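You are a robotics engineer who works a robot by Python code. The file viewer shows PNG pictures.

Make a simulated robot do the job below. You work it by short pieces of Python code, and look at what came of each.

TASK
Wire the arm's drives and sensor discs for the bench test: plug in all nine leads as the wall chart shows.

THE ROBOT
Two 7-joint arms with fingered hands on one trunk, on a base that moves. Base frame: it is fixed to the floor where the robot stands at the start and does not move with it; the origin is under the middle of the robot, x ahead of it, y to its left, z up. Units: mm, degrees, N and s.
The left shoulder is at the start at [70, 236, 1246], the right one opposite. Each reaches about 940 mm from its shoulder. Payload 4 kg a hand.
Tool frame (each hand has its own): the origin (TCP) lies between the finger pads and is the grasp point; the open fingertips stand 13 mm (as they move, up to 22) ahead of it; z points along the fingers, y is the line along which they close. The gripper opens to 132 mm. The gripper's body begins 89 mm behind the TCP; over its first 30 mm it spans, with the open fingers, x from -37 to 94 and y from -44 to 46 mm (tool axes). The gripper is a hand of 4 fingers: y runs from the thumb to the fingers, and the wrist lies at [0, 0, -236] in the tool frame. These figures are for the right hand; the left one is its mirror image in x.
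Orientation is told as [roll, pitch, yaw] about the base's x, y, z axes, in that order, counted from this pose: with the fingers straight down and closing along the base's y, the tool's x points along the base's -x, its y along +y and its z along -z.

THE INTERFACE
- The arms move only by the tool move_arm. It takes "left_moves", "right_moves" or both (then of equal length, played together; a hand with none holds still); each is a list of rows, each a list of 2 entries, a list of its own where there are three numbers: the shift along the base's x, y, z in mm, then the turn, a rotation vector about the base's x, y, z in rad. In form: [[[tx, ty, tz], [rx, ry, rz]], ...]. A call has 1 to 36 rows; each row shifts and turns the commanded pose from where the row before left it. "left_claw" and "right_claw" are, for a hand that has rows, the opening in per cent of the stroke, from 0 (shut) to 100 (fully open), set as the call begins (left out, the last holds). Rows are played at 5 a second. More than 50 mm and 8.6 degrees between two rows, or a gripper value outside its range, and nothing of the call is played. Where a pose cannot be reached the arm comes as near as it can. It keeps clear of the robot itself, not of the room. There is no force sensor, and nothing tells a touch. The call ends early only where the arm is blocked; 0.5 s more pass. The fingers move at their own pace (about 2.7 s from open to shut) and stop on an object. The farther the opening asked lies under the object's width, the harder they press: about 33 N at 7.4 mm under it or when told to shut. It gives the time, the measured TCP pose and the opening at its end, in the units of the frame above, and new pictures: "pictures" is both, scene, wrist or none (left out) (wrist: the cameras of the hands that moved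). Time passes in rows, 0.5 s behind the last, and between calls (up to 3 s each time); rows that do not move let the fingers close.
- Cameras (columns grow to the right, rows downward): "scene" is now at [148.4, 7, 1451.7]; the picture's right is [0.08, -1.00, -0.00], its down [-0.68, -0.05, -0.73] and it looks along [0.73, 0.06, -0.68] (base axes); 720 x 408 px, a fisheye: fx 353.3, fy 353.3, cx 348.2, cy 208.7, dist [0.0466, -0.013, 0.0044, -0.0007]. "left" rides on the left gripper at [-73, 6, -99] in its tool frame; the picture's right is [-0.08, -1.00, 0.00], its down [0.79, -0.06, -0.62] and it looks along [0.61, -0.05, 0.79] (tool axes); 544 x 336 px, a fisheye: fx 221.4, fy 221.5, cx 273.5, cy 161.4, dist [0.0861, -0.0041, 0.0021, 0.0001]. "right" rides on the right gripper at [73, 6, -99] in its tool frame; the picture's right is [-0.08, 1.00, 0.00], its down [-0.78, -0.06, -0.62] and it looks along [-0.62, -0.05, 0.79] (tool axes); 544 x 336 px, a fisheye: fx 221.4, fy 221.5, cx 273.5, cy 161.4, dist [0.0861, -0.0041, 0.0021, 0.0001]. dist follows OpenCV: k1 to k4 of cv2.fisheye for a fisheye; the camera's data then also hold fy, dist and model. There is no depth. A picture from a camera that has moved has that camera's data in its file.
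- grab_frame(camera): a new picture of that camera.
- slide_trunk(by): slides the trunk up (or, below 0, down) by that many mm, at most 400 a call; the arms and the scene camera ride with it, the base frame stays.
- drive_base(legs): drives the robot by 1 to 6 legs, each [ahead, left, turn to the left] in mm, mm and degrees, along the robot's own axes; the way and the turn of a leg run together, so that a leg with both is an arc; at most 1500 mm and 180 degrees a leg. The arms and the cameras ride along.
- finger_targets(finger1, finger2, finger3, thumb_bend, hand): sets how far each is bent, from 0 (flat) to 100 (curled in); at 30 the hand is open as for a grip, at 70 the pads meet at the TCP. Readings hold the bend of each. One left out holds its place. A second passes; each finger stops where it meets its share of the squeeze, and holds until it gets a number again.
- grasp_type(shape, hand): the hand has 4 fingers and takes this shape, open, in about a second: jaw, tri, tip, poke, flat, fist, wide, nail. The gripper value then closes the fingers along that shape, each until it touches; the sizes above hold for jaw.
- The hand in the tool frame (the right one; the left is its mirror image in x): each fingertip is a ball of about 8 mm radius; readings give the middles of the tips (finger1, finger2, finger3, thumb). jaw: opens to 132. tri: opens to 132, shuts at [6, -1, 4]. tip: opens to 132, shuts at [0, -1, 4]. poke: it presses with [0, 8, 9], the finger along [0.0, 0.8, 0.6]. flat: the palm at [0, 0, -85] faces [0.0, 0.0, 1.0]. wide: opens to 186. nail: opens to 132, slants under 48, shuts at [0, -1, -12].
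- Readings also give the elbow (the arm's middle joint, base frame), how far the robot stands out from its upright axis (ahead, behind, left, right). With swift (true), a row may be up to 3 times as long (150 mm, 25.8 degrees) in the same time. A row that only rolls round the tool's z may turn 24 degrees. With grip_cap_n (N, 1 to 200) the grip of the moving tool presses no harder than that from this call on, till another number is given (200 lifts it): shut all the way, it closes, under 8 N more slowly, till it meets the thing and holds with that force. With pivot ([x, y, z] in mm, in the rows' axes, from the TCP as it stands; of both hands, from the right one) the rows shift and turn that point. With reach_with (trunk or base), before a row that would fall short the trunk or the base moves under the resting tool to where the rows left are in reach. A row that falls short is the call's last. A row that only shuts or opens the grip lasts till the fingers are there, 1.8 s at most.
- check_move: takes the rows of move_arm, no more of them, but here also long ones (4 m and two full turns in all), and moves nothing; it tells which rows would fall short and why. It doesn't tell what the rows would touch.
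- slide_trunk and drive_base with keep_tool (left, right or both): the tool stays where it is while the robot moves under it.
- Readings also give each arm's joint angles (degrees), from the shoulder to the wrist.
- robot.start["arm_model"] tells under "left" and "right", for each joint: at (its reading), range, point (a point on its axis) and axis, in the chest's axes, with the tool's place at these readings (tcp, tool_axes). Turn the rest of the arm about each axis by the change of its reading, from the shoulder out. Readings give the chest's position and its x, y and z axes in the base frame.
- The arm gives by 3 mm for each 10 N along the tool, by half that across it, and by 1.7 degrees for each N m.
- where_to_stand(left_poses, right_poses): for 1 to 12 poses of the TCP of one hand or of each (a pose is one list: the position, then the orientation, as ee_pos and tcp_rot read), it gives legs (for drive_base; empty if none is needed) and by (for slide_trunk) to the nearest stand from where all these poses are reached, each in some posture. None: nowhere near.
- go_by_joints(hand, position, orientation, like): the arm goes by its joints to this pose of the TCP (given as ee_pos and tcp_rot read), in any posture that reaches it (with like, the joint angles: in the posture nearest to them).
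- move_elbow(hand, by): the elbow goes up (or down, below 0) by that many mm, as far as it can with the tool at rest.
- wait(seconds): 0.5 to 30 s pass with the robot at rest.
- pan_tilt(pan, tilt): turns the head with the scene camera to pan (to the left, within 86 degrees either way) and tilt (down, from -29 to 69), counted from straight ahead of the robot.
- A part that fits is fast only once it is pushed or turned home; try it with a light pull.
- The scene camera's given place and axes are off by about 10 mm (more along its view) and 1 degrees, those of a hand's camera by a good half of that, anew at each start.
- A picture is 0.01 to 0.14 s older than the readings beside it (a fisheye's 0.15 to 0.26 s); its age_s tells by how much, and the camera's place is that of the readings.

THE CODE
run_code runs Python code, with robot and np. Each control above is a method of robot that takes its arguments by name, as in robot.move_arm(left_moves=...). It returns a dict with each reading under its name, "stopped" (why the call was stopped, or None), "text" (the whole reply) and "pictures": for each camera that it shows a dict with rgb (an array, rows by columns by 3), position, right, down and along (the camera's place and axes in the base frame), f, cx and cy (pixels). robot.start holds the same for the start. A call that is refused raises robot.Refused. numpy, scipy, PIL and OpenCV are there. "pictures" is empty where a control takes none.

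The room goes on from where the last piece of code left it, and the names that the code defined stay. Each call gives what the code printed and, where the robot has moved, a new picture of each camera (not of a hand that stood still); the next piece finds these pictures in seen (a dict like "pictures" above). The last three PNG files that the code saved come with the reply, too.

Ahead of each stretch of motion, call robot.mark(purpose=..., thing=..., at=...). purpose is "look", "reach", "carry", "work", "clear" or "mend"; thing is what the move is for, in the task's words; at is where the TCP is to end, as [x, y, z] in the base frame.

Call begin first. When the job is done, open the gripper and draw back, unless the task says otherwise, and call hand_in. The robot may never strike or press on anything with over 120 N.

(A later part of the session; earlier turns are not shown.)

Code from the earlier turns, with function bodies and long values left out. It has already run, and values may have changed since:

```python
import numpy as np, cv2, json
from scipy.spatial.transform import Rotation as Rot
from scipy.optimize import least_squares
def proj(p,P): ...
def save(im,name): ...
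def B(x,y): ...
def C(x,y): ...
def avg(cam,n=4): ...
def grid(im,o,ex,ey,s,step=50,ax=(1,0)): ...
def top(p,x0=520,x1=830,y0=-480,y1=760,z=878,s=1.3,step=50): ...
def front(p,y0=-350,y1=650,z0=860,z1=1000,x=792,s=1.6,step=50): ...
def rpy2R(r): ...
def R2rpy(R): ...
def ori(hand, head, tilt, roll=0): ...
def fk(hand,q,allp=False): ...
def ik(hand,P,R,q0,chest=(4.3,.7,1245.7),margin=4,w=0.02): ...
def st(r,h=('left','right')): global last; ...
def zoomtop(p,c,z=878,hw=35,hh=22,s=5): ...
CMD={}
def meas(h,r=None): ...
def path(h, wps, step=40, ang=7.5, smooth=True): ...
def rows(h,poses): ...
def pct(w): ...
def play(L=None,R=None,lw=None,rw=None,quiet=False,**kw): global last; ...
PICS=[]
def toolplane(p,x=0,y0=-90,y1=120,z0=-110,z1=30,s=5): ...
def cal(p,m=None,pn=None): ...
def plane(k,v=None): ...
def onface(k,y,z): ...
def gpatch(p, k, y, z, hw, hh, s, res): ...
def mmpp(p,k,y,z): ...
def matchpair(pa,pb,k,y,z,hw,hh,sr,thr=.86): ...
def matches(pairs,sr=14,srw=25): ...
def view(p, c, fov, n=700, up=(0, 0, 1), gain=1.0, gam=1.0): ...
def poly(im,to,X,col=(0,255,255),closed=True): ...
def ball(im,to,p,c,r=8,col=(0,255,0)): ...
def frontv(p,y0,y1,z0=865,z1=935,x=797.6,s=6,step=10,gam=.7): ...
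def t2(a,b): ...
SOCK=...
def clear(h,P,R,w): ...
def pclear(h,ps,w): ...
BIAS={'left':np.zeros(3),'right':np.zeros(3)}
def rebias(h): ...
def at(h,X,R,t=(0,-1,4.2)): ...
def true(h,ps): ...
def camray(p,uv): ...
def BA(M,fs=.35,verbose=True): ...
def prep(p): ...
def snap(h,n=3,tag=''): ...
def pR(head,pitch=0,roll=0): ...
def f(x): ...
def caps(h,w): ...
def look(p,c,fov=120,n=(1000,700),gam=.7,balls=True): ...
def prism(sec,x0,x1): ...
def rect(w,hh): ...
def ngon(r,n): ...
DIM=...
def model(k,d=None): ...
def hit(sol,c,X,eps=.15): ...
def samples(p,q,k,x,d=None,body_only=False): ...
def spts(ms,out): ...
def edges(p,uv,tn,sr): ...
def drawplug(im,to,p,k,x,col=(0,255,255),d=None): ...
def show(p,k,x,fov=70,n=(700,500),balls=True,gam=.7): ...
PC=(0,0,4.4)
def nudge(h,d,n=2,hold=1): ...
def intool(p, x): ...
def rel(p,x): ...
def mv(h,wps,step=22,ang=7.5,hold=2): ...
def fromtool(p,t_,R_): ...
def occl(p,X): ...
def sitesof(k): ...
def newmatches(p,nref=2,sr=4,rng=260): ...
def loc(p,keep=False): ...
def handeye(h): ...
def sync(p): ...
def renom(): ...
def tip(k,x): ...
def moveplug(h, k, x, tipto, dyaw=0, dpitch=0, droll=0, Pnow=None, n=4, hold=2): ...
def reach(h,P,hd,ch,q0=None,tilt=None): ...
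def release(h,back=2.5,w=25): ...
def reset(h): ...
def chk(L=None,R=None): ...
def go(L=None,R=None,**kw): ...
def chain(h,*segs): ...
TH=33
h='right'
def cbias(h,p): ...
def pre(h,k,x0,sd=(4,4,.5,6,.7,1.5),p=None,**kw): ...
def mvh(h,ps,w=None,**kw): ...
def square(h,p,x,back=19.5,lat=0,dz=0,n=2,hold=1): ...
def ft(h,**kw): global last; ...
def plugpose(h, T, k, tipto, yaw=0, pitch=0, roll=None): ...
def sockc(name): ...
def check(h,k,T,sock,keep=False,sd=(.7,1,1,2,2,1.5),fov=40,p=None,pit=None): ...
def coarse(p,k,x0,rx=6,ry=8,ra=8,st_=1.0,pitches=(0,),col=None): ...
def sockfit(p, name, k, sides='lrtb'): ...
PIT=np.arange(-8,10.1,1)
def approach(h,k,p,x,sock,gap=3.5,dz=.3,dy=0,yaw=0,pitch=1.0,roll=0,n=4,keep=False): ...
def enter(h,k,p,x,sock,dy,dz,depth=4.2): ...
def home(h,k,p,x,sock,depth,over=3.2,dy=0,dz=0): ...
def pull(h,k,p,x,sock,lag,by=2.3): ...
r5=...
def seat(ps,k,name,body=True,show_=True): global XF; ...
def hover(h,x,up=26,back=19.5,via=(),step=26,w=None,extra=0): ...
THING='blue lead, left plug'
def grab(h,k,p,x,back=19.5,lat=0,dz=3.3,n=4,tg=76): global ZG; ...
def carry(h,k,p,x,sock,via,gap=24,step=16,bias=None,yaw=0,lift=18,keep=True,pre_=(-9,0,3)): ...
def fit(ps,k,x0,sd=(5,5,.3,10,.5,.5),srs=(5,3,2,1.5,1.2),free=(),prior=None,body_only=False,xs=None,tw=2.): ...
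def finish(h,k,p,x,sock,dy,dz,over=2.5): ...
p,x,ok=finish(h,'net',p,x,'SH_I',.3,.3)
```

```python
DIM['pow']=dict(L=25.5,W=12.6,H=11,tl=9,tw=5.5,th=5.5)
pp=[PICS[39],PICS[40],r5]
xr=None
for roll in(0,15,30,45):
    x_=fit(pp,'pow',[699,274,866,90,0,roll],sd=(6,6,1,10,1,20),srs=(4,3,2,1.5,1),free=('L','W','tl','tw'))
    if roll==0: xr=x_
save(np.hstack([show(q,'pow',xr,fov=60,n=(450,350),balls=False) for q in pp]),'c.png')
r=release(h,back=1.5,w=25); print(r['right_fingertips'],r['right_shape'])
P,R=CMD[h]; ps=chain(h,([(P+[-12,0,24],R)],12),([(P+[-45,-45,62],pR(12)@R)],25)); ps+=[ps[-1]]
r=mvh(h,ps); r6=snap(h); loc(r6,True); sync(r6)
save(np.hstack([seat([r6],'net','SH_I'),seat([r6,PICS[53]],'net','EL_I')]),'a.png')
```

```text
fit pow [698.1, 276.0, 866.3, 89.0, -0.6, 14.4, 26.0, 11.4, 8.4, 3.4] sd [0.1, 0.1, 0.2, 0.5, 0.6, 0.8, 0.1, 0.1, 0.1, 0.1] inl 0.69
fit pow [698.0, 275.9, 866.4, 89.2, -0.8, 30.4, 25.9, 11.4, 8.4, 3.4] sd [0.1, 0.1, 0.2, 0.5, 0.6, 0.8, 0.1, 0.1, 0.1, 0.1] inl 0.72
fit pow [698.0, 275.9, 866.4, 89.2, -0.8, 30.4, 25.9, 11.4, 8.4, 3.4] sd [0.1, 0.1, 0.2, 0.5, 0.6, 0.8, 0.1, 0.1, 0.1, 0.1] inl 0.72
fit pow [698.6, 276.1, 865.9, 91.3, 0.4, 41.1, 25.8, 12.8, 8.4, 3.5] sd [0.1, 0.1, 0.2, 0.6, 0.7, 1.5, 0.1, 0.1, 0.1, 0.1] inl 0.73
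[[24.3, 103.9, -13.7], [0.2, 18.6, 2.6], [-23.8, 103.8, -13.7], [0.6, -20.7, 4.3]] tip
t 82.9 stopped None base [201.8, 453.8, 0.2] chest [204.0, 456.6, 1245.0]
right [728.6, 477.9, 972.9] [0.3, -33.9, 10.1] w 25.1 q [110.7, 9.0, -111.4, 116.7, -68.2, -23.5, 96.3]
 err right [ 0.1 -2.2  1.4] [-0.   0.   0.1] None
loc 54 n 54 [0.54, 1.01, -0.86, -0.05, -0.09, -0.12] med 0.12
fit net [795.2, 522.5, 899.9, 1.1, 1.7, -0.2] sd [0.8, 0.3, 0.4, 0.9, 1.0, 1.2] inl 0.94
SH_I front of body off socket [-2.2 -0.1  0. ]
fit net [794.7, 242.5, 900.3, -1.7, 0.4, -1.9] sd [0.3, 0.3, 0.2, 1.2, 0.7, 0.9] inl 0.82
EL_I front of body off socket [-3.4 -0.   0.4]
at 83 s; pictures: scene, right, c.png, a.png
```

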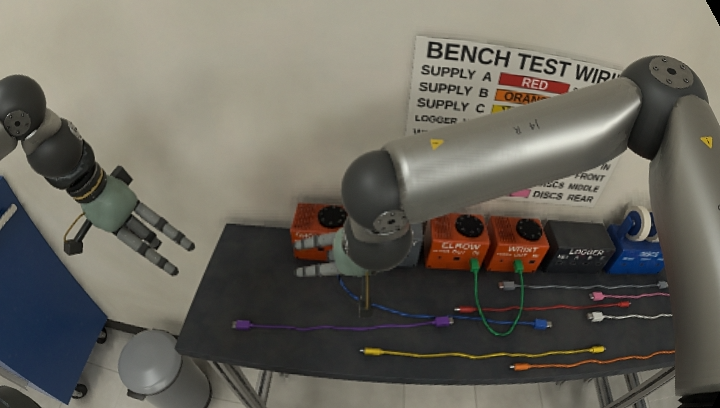

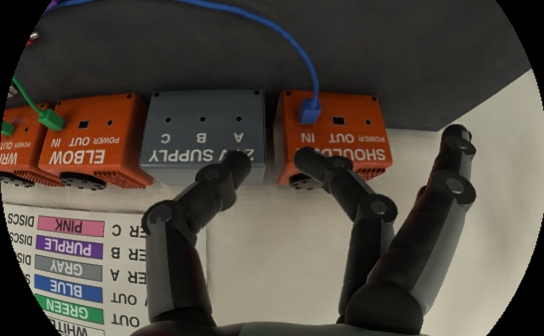

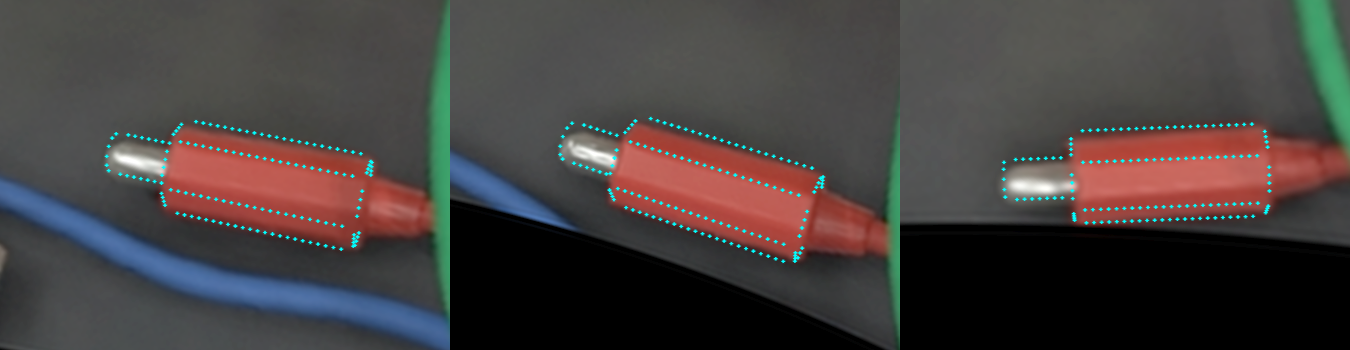

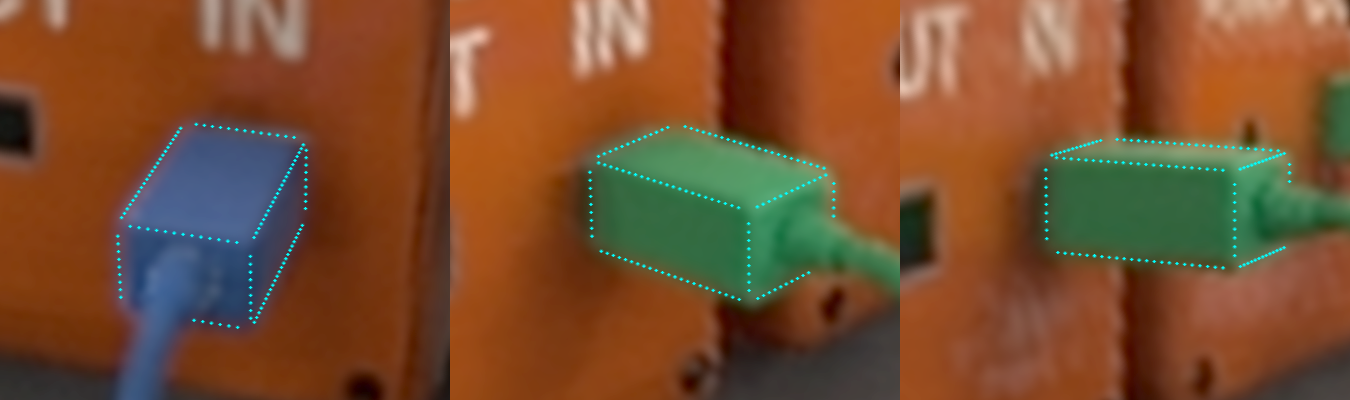

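```python
seat([PICS[53],PICS[49]],'net','WR_O'); seat([PICS[45],PICS[44]],'net','WR_O'); seat([PICS[49]],'net','EL_I'); seat([PICS[49],r5],'net','EL_I')
ims=[[look(q,sockc(n)+[-10,0,0],55,(450,380),balls=False)[0] for q,n in row] for row in([(PICS[49],'EL_I'),(PICS[49],'WR_O'),(PICS[45],'WR_O')],[(r6,'EL_I'),(r6,'WR_O'),(r6,'SH_I')])]
save(np.vstack([np.hstack(a) for a in ims]),'a.png')
```

```text
fit net [799.5, 143.3, 899.7, 0.6, 2.2, 3.1] sd [0.6, 0.4, 0.3, 2.5, 1.1, 1.3] inl 0.78
WR_O front of body off socket [ 1.1  0.  -0.2]
fit net [797.7, 143.3, 900.1, 0.1, 1.0, 0.9] sd [0.5, 0.3, 0.2, 0.5, 0.5, 0.6] inl 0.81
WR_O front of body off socket [-0.7 -0.   0.2]
fit net [794.9, 242.5, 900.1, -0.8, -0.4, -2.2] sd [0.6, 0.4, 0.2, 2.3, 1.0, 1.1] inl 0.89
EL_I front of body off socket [-3.1 -0.   0.2]
fit net [795.0, 242.5, 900.3, -1.8, -0.1, -1.9] sd [0.3, 0.2, 0.2, 0.7, 0.9, 0.9] inl 0.82
EL_I front of body off socket [-3.1  0.   0.4]
at 83 s; pictures: a.png
```

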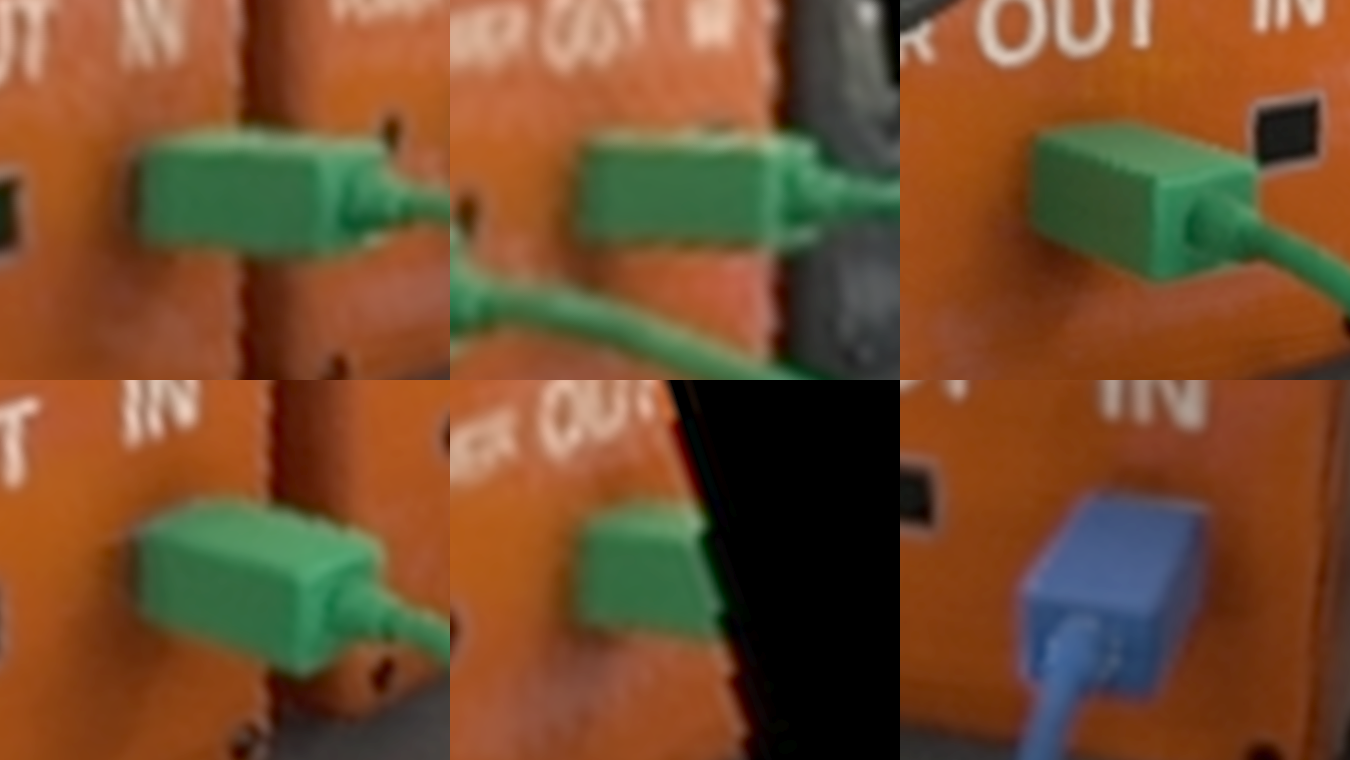

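```python
cbias(h,r6); BIAS[h]=np.array([.8,-3.3,0.])
def bootpose(h,sock,short,back=8.5,up=0): 
    return at(h,sockc(sock)+[-short-25.7-back,0,.3+up],ori(h,0,TH),(0,1.2 if h=='right' else 0,4.2))
e=bootpose(h,'SH_I',2.5)
ps=chain(h,([(e[0]+[-8,0,24],e[1])],20),([(e[0]+[-1.5,0,8],e[1]),e],8)); ps+=[ps[-1]]*2
pclear(h,true(h,ps),25); robot.mark(purpose='mend',thing='blue plug in SHOULDER IN',at=list(e[0]))
r=mvh(h,ps)
def peek(h,sock,fov=70):
    p=snap(h); loc(p); sync(p); Sc=sockc(sock); print('pinch off socket',p['P']+p['R']@PC-Sc); save(look(p,Sc+[-25,0,0],fov,(800,560))[0],'a.png'); return p
p=peek(h,'SH_I'); save(seat([p,r6],'net','SH_I'),'b.png')
```

```text
bias [-0.4 -3.1  0.4]
clear (box,table) {'thumb': (28.0, 30.2), 'finger': (29.3, 31.3), 'rear': (58.1, 32.8), 'front': (20.1, 57.8), 'cam': (148.0, 71.0), 'palm': (72.9, 118.0)}
t 85.1 stopped None base [201.8, 453.8, 0.2] chest [203.8, 454.9, 1244.9]
right [758.3, 520.9, 904.0] [0.1, -33.1, 0.2] w 25.1 q [102.3, -4.2, -115.7, 97.5, -68.5, -23.8, 101.8]
 err right [ 0.7 -3.8  0.3] [ 0.1 -0.1  0.3] None
loc 55 n 39 [0.09, 0.25, -2.08, -0.02, -0.04, -0.07] med 0.14
pinch off socket [-37.   -2.3   1.2]
fit net [794.6, 522.3, 900.4, 1.2, 1.5, -1.4] sd [0.5, 0.2, 0.2, 0.6, 0.5, 0.9] inl 0.84
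SH_I front of body off socket [-2.7 -0.3  0.5]
at 85 s; pictures: scene, right, a.png, b.png
```

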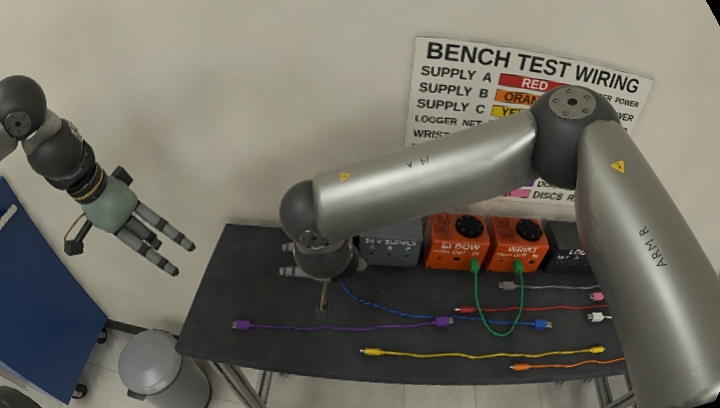

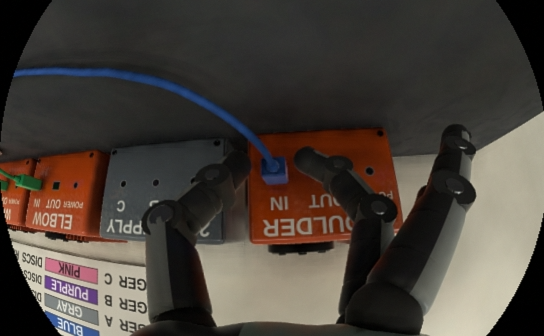

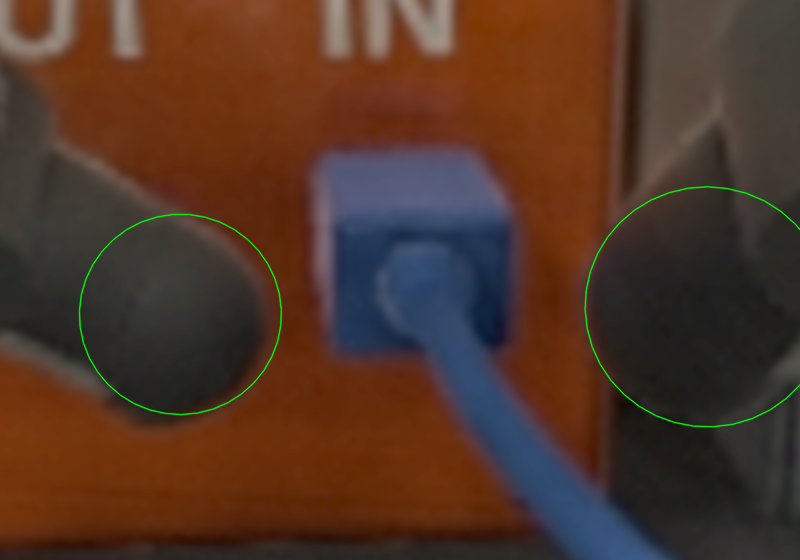

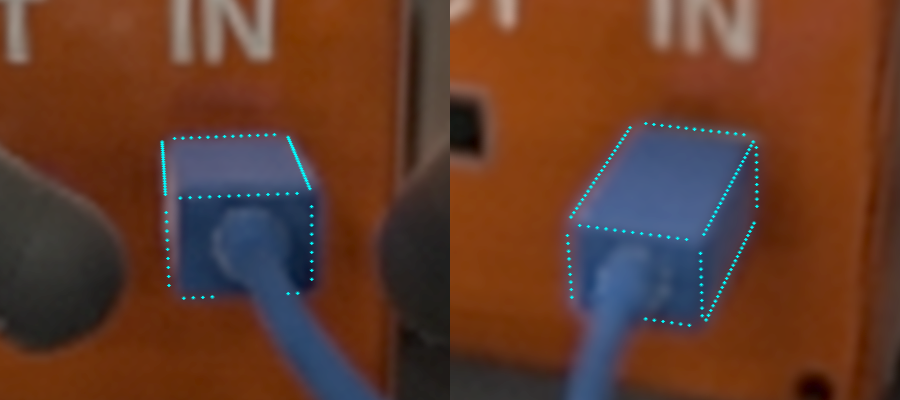

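```python
mvh(h,nudge(h,(.7,.5,-1.1),1,0),quiet=True,grip_cap_n=30); ft(h,finger1=0,finger3=0,finger2=76,thumb_bend=76)
pa=peek(h,'SH_I'); robot.mark(purpose='work',thing='blue plug in SHOULDER IN',at=list(CMD[h][0]+[8,0,0]))
r=mvh(h,nudge(h,(8,0,0),4,2)); print(r['right_fingertips']); p=peek(h,'SH_I')
def frontpair(ps,sock):
    Sc=sockc(sock); return np.hstack([front(cal(q),Sc[1]-25,Sc[1]+25,872,918,Sc[0],9,5) for q in ps])
save(frontpair([PICS[55],pa,p],'SH_I'),'b.png')
```

```text
[[23.5, 103.8, -14.0], [-0.1, 12.9, 3.8], [-23.5, 104.0, -13.6], [-0.4, -6.2, 2.2]] [0.0, 67.0, 0.0, 72.0]
loc 56 n 43 [-0.57, 0.19, 0.21, 0.03, -0.09, -0.09] med 0.13
pinch off socket [-36.8  -3.4   0.3]
t 87.9 stopped None base [201.6, 453.8, 0.2] chest [201.5, 455.5, 1245.2]
right [759.1, 522.2, 901.9] [0.1, -32.5, 0.3] w 97.2 q [101.9, -4.0, -115.8, 96.5, -67.8, -23.3, 100.3]
 err right [-7.2 -3.  -0.7] [0.1 0.5 0.4] None
[[23.5, 103.8, -14.0], [-0.1, 12.9, 3.8], [-23.5, 104.0, -13.6], [-0.4, -6.2, 2.2]]
loc 57 n 42 [-0.09, -0.36, -1.06, -0.03, -0.12, -0.04] med 0.13
pinch off socket [-36.1  -2.1  -0.7]
at 88 s; pictures: scene, right, a.png, b.png
```

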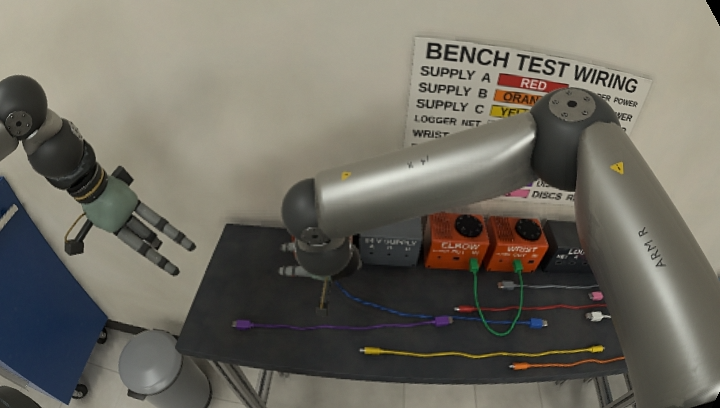

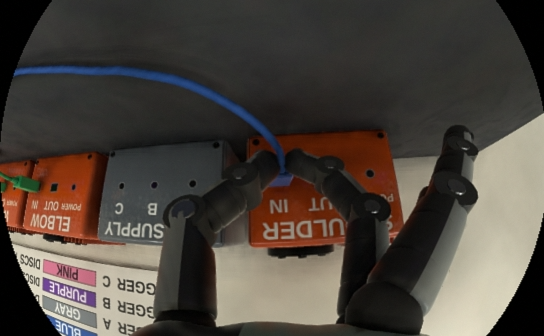

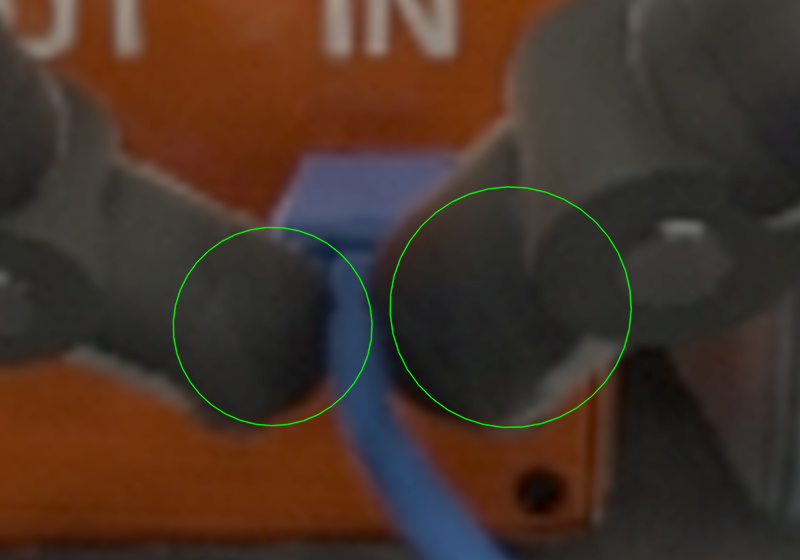

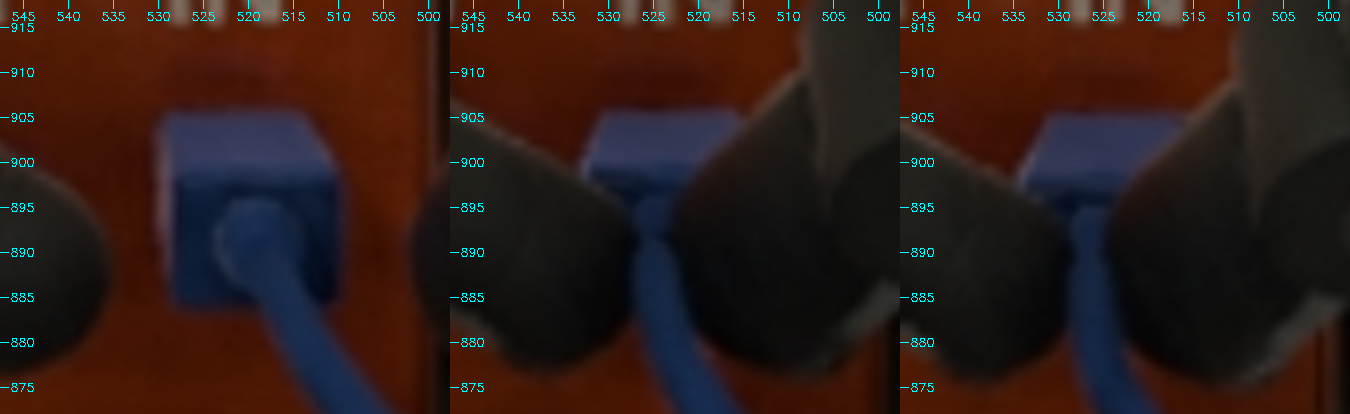

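```python
robot.mark(purpose='mend',thing='blue plug in SHOULDER IN',at=list(CMD[h][0]+[-8,0,0]))
mvh(h,nudge(h,(-7,0,0),2,0),quiet=True)
r=mvh(h,nudge(h,(-1.5,0,0),1,4),w=20); print(r['right_fingertips']); p=peek(h,'SH_I')
save(np.vstack([frontpair([PICS[55],PICS[57],p],'SH_I')]),'b.png'); save(seat([p],'net','SH_I'),'c.png')
```

```text
t 89.6 stopped None base [201.8, 453.8, 0.2] chest [204.5, 455.0, 1245.6]
right [757.6, 520.7, 903.7] [0.1, -33.1, 0.1] w 19.9 q [102.0, -4.2, -115.6, 97.4, -68.6, -24.1, 101.6]
 err right [-0.2 -4.5  1.1] [ 0.1 -0.1  0.2] None
[[23.0, 103.1, -13.2], [-0.2, 18.2, 5.5], [-22.6, 103.2, -13.2], [0.1, -20.1, 4.5]]
loc 58 n 39 [0.14, 0.82, -0.35, -0.1, -0.05, -0.1] med 0.11
pinch off socket [-36.9  -2.   -0.2]
fit net [796.3, 522.8, 900.1, -3.9, 3.0, 0.4] sd [1.2, 0.3, 0.3, 0.7, 0.6, 1.1] inl 0.85
SH_I front of body off socket [-1.1  0.2  0.2]
at 90 s; pictures: scene, right, a.png, b.png, c.png
```

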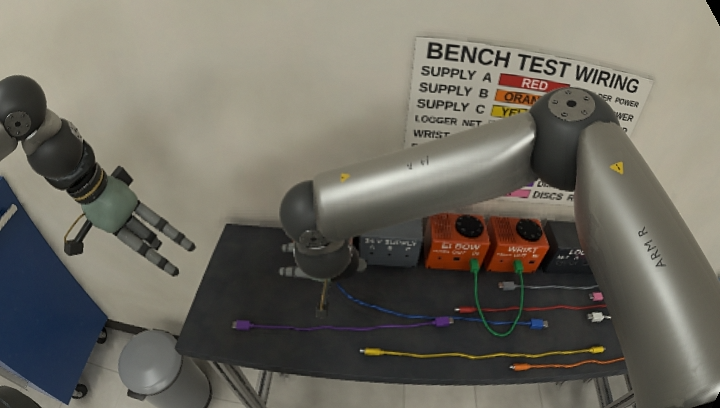

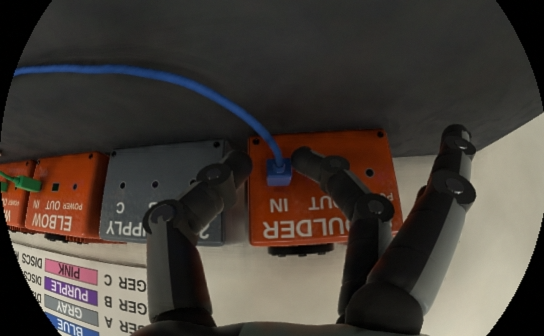

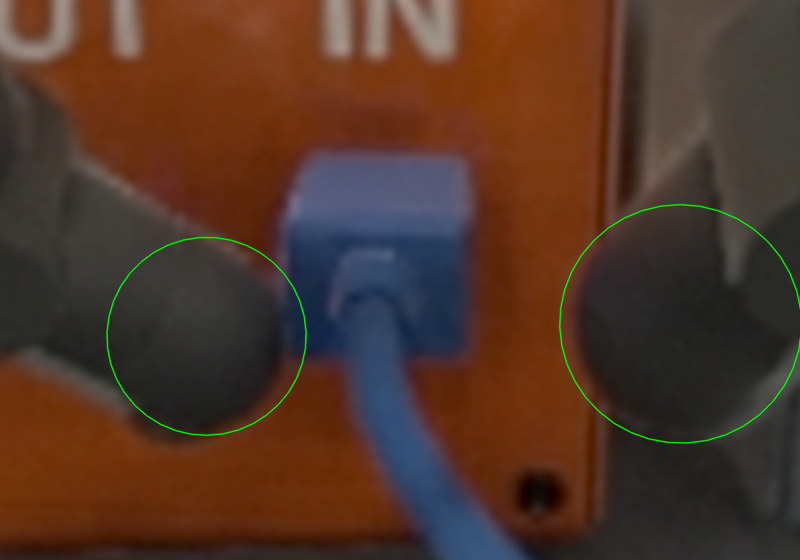

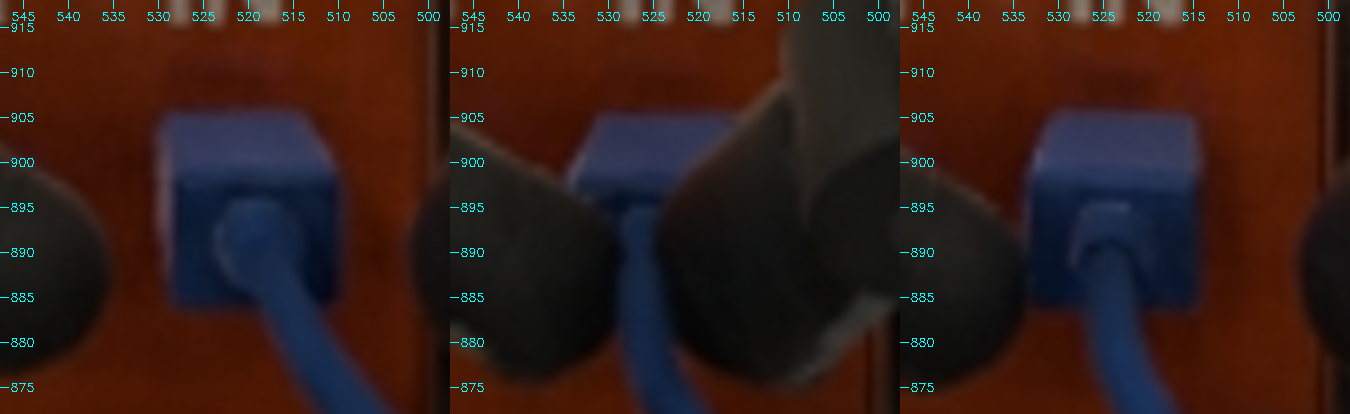

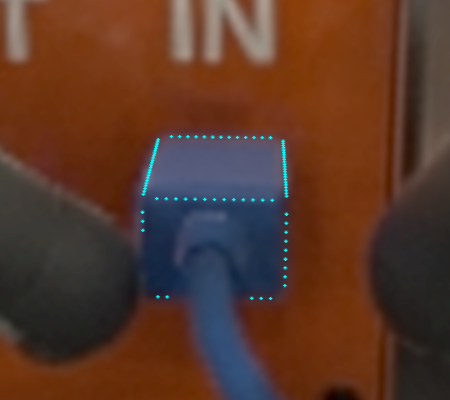

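```python
P,R=CMD[h]; ps=[(P+[0,2.4,0],R),(P+[6,2.4,.2],R),(P+[12,2.4,.2],R),(P+[16,2.2,.2],R)]; ps+=[ps[-1]]
robot.mark(purpose='mend',thing='blue plug in SHOULDER IN',at=list(ps[-1][0]))
mvh(h,ps,quiet=True); p0=peek(h,'SH_I'); ft(h,finger1=0,finger3=0,finger2=76,thumb_bend=76); pa=peek(h,'SH_I')
save(frontpair([p0,pa],'SH_I'),'b.png'); save(seat([pa],'net','SH_I'),'c.png')
```

```text
loc 59 n 51 [0.24, 0.59, -1.16, -0.06, -0.03, -0.06] med 0.1
pinch off socket [-20.3   0.6  -0.3]
[[22.8, 103.8, -14.8], [0.1, 16.6, 5.0], [-23.3, 103.7, -13.8], [-0.2, -10.1, 2.7]] [0.0, 65.0, 0.0, 69.0]
loc 60 n 52 [-1.32, 0.65, -0.45, 0.01, -0.1, -0.1] med 0.11
pinch off socket [-20.6  -3.3   0.3]
fit net [794.2, 522.9, 900.2, -5.5, -1.1, -1.6] sd [1.0, 0.2, 0.3, 0.6, 0.9, 1.1] inl 0.90
SH_I front of body off socket [-3.1  0.3  0.3]
at 92 s; pictures: scene, right, a.png, b.png, c.png
```

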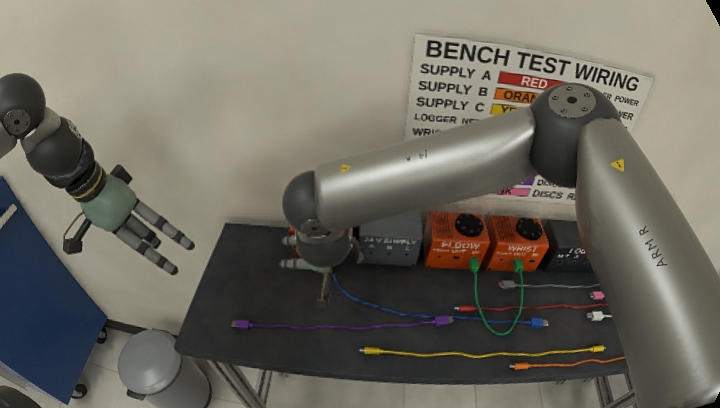

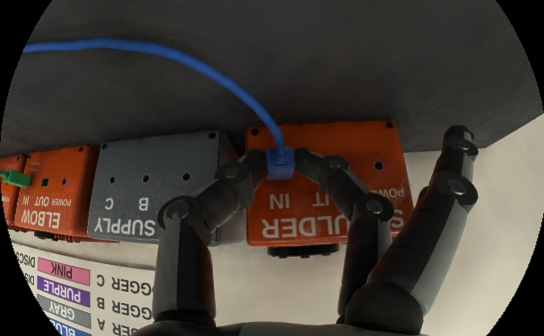

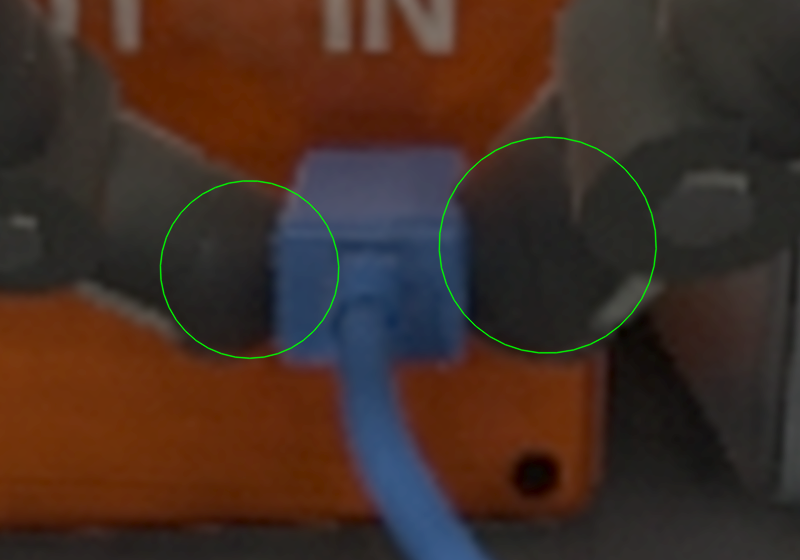

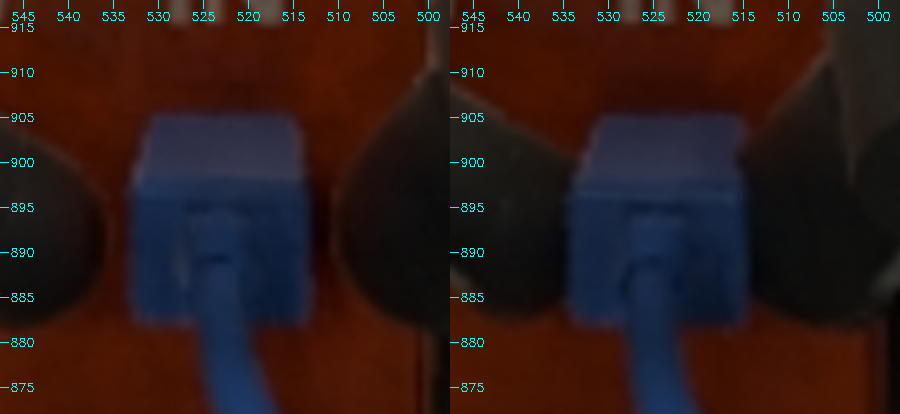

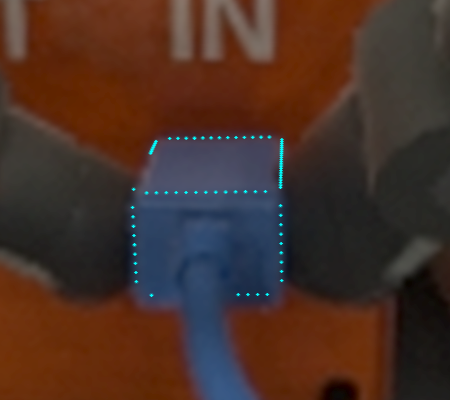

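```python
r=mvh(h,nudge(h,(0,-.6,0),1,3),w=6); print(r['right_fingertips']); pa=peek(h,'SH_I'); seat([pa],'net','SH_I')
save(frontpair([PICS[60],pa],'SH_I'),'b.png')
```

```text
t 93.3 stopped None base [201.8, 453.8, 0.2] chest [204.5, 456.1, 1241.9]
right [774.3, 521.4, 904.0] [-0.1, -33.1, 0.5] w 10.8 q [102.9, -4.3, -116.6, 94.9, -66.4, -22.4, 98.9]
 err right [ 0.5 -5.4  1.2] [-0.1 -0.1  0.4] None
[[23.0, 81.4, 2.0], [-0.1, 15.6, 5.1], [-23.6, 89.3, -3.2], [-0.1, -10.6, 3.2]]
loc 61 n 53 [-0.4, 0.01, -0.76, -0.03, -0.15, -0.06] med 0.14
pinch off socket [-21.2  -1.7   0.1]
fit net [795.8, 523.1, 899.8, -5.9, 0.0, -0.8] sd [1.4, 0.3, 0.3, 0.7, 1.1, 1.2] inl 0.88
SH_I front of body off socket [-1.6  0.5 -0.1]
at 93 s; pictures: scene, right, a.png, b.png
```

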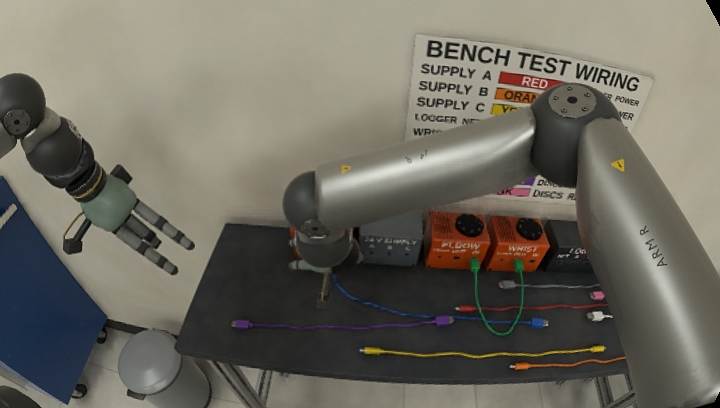

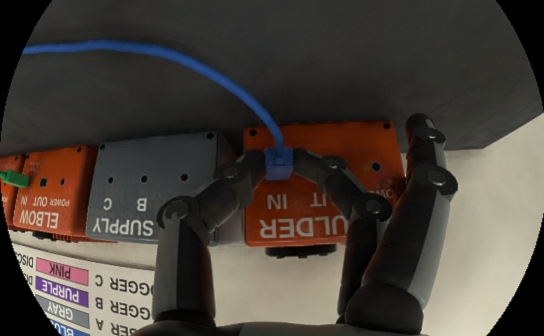

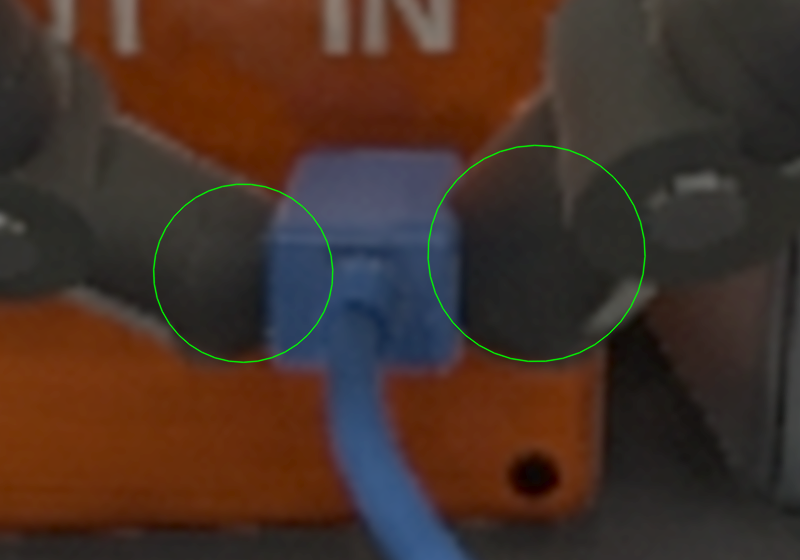

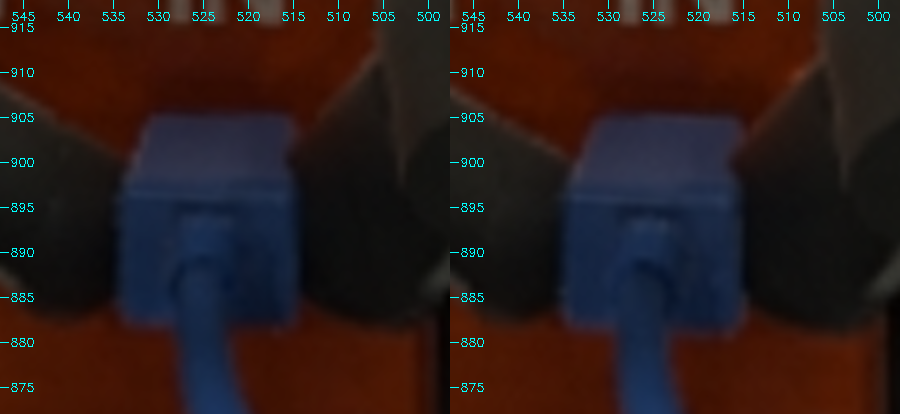

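```python
ft(h,finger1=0,finger3=0)
r=mvh(h,nudge(h,(1,-4.6,-.2),2,1)); print(r['right_fingertips']); pa=peek(h,'SH_I'); seat([pa],'net','SH_I')
save(frontpair([PICS[61],pa],'SH_I'),'b.png')
```

```text
[[22.6, 103.0, -12.5], [-0.1, 15.6, 5.1], [-23.0, 103.9, -13.7], [-0.1, -10.6, 3.2]] [1.0, 65.0, 0.0, 69.0]
t 94.9 stopped None base [201.8, 453.9, 0.2] chest [202.9, 456.4, 1242.7]
right [774.0, 519.5, 902.7] [0.1, -32.8, 0.2] w 102.6 q [102.8, -3.8, -116.6, 95.2, -66.3, -22.4, 98.9]
 err right [-0.8 -2.7  0.1] [0.1 0.2 0.3] None
[[22.6, 103.0, -12.5], [-0.3, 16.4, 5.0], [-22.8, 101.9, -13.0], [0.3, -10.6, 2.7]]
loc 62 n 52 [0.32, 0.61, -0.25, -0.08, -0.08, -0.2] med 0.13
pinch off socket [-21.3  -2.8   0. ]
fit net [794.2, 522.9, 900.1, -5.3, 0.0, -0.7] sd [1.1, 0.2, 0.3, 0.6, 1.2, 1.2] inl 0.85
SH_I front of body off socket [-3.2  0.3  0.2]
at 95 s; pictures: scene, right, a.png, b.png
```

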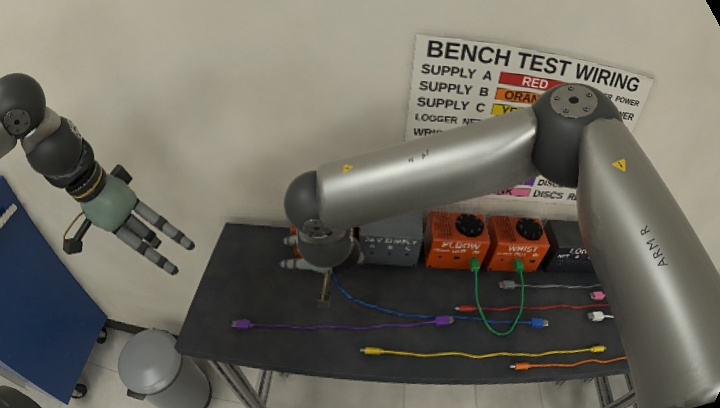

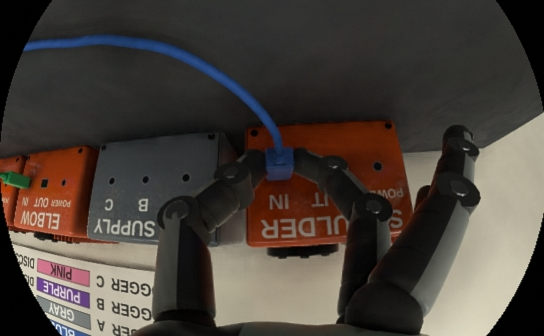

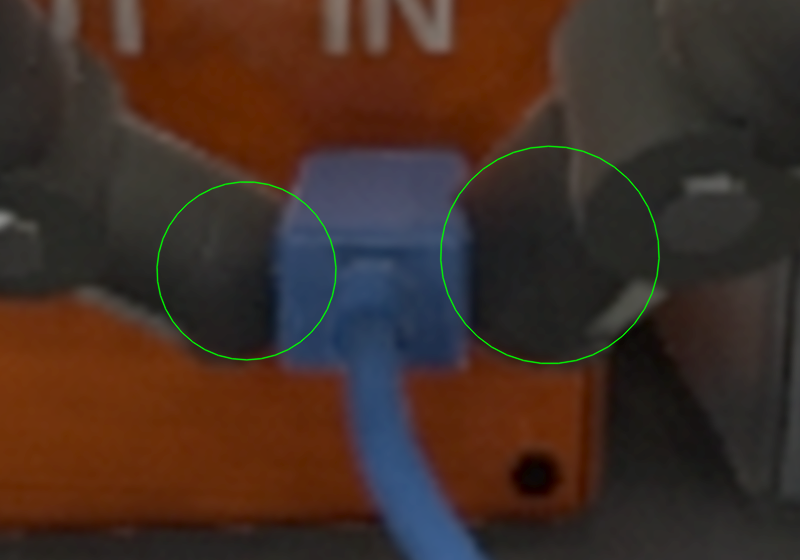

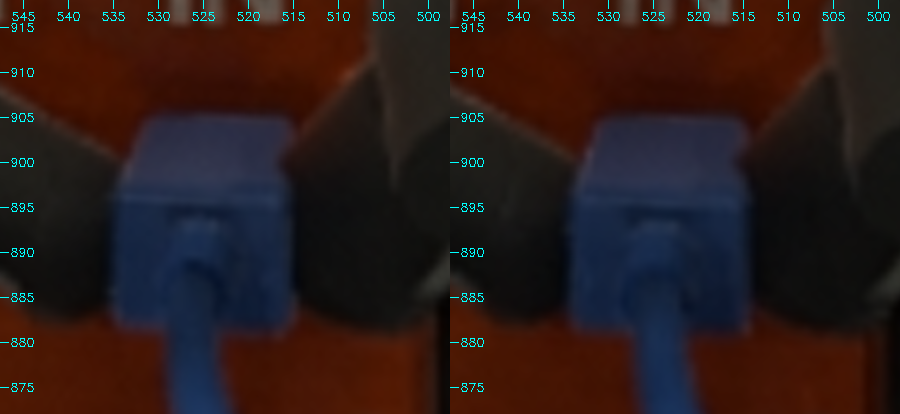

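```python
def turn(h,yaw=0,pitch=0,roll=0,d=(0,0,0),n=2,hold=1,pv=PC):
    P,R=CMD[h]; rv=Rot.from_matrix(pR(yaw,pitch,roll)).as_rotvec(); c=P+R@np.array(pv,float); ps=[]
    for u in (np.arange(n)+1)/n:
        R_=Rot.from_rotvec(rv*u).as_matrix()@R; ps.append((c+np.array(d)*u-R_@np.array(pv,float),R_))
    return ps+[ps[-1]]*hold
r=mvh(h,turn(h,5,d=(0,-.2,0),pv=(0,4.7,4.4))); pa=peek(h,'SH_I'); seat([pa],'net','SH_I')
robot.mark(purpose='work',thing='blue plug in SHOULDER IN',at=list(CMD[h][0]+[6.5,0,0]))
r=mvh(h,nudge(h,(6.5,0,0),3,1)); p=peek(h,'SH_I'); seat([p],'net','SH_I')
save(frontpair([PICS[62],pa,p],'SH_I'),'b.png')
```

```text
t 95.9 stopped None base [201.8, 453.8, 0.2] chest [202.8, 456.0, 1242.7]
right [773.6, 518.1, 904.2] [0.1, -32.8, 4.8] w 102.6 q [103.2, -1.5, -117.1, 97.3, -63.1, -23.2, 93.4]
 err right [-1.6 -3.7  1.6] [ 0.1  0.2 -0.1] None
loc 63 n 60 [0.04, -0.54, 0.19, -0.08, 0.01, -0.14] med 0.15
pinch off socket [-20.9  -5.    0.1]
fit net [795.3, 522.6, 899.9, -0.8, 0.2, -0.5] sd [1.3, 0.2, 0.3, 0.7, 1.3, 1.2] inl 0.82
SH_I front of body off socket [-2.1  0.   0. ]
t 96.9 stopped None base [201.7, 453.8, 0.2] chest [203.1, 455.2, 1242.8]
right [777.8, 518.9, 901.8] [0.2, -32.7, 4.9] w 102.6 q [103.0, -1.4, -117.1, 96.2, -62.5, -22.7, 92.2]
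 err right [-3.9 -2.9 -0.8] [0.1 0.3 0. ] None
loc 64 n 60 [-1.12, 0.78, 0.13, -0.04, -0.18, -0.1] med 0.15
pinch off socket [-17.1  -4.6  -0.7]
fit net [795.9, 522.7, 900.1, -0.7, 0.5, 0.3] sd [1.0, 0.2, 0.3, 0.6, 1.6, 1.1] inl 0.86
SH_I front of body off socket [-1.5  0.1  0.2]
at 97 s; pictures: scene, right, a.png, b.png
```

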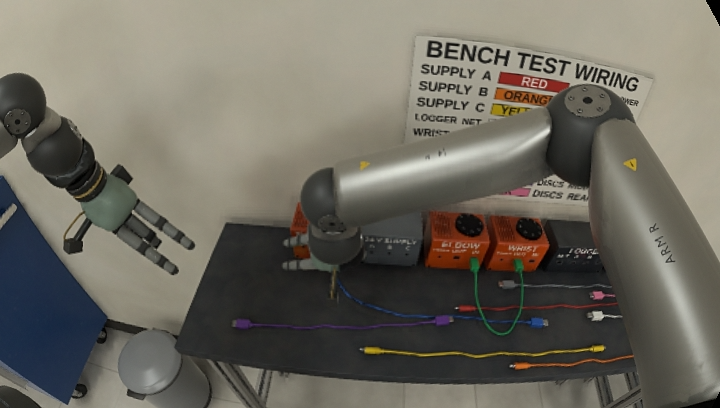

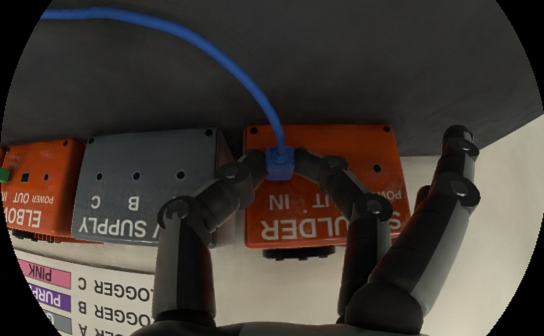

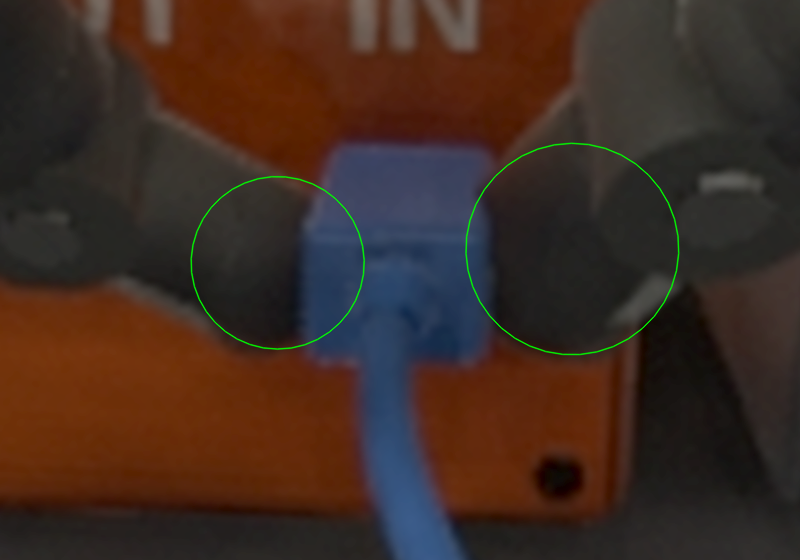

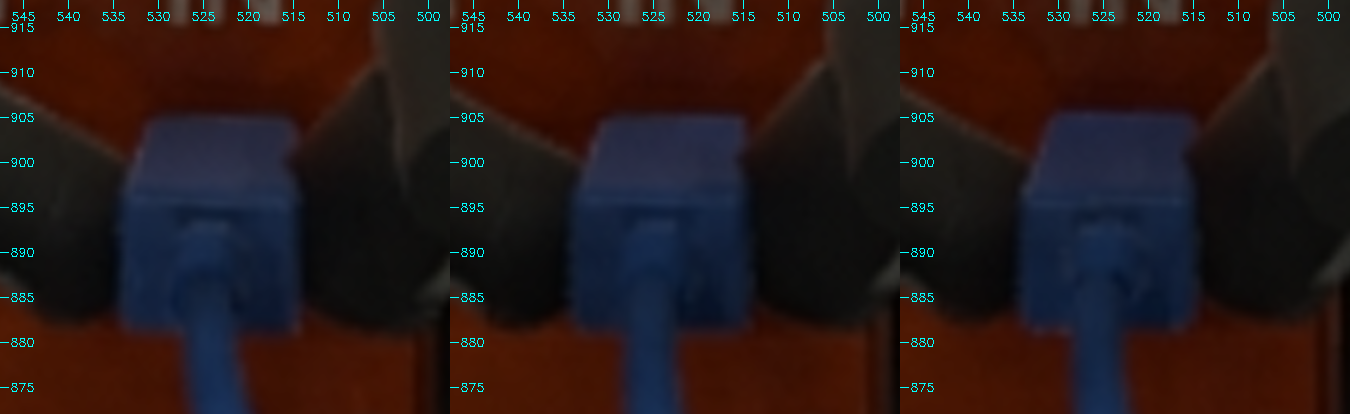

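```python
p2=pull(h,'net',p,None,'SH_I',4,by=2.5)
if p2['P'][0]-p['P'][0]>-1.5:
    P,R=CMD[h]; robot.mark(purpose='clear',thing='blue plug',at=list(P+[-15,0,35]))
    mvh(h,nudge(h,(2.3,2,0),2,2),w=27,quiet=True); P,R=CMD[h]
    e=at(h,sockc('EL_I')+[-3-16.5,0,0],ori(h,0,TH),PC)
    ps=chain(h,([(P+[-10,0,24],R)],12),([(P+[-28,-40,50],R),(e[0]+[-22,45,48],e[1])],34),([(e[0]+[-6,3,25],e[1])],18)); ps+=[ps[-1]]*2
    pclear(h,true(h,ps),27); robot.mark(purpose='mend',thing='green plug in ELBOW IN',at=list(e[0]))
    mvh(h,ps); p=peek(h,'EL_I',90); save(np.hstack([seat([p],'net','SH_I'),seat([p],'net','EL_I'),seat([p],'net','WR_O')]),'c.png')
```

```text
loc 65 n 60 [0.64, 0.67, 0.55, -0.02, 0.02, -0.19] med 0.16
pull: hand moved -0.3 of -6.5
clear (box,table) {'thumb': (9.7, 37.1), 'finger': (14.6, 38.2), 'rear': (46.9, 39.7), 'front': (10.5, 64.7), 'cam': (130.1, 77.9), 'palm': (61.0, 124.9)}
t 102.4 stopped None base [201.8, 453.8, 0.2] chest [203.5, 454.6, 1245.9]
right [769.8, 245.0, 929.4] [0.2, -33.0, -0.2] w 27.5 q [111.1, 43.3, -125.9, 122.0, -54.3, -29.6, 72.0]
 err right [ 0.4 -3.8  0.8] [ 0.2 -0.  -0.1] None
loc 66 n 57 [-0.33, -0.35, -1.97, -0.07, -0.18, -0.06] med 0.14
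pinch off socket [-25.8   1.2  24.7]
fit net [797.7, 522.6, 899.9, 0.8, -0.8, 0.7] sd [0.5, 0.4, 0.3, 2.8, 1.4, 1.4] inl 0.62
SH_I front of body off socket [ 0.4 -0.  -0. ]
fit net [795.5, 242.5, 900.3, -1.3, 0.3, -0.7] sd [0.8, 0.2, 0.3, 0.6, 0.6, 1.1] inl 0.96
EL_I front of body off socket [-2.6  0.   0.4]
fit net [797.6, 143.2, 900.1, -0.5, 0.8, 1.4] sd [0.6, 0.3, 0.2, 0.8, 0.7, 0.9] inl 0.87
WR_O front of body off socket [-0.8 -0.1  0.2]
at 102 s; pictures: scene, right, b.png, a.png, c.png
```

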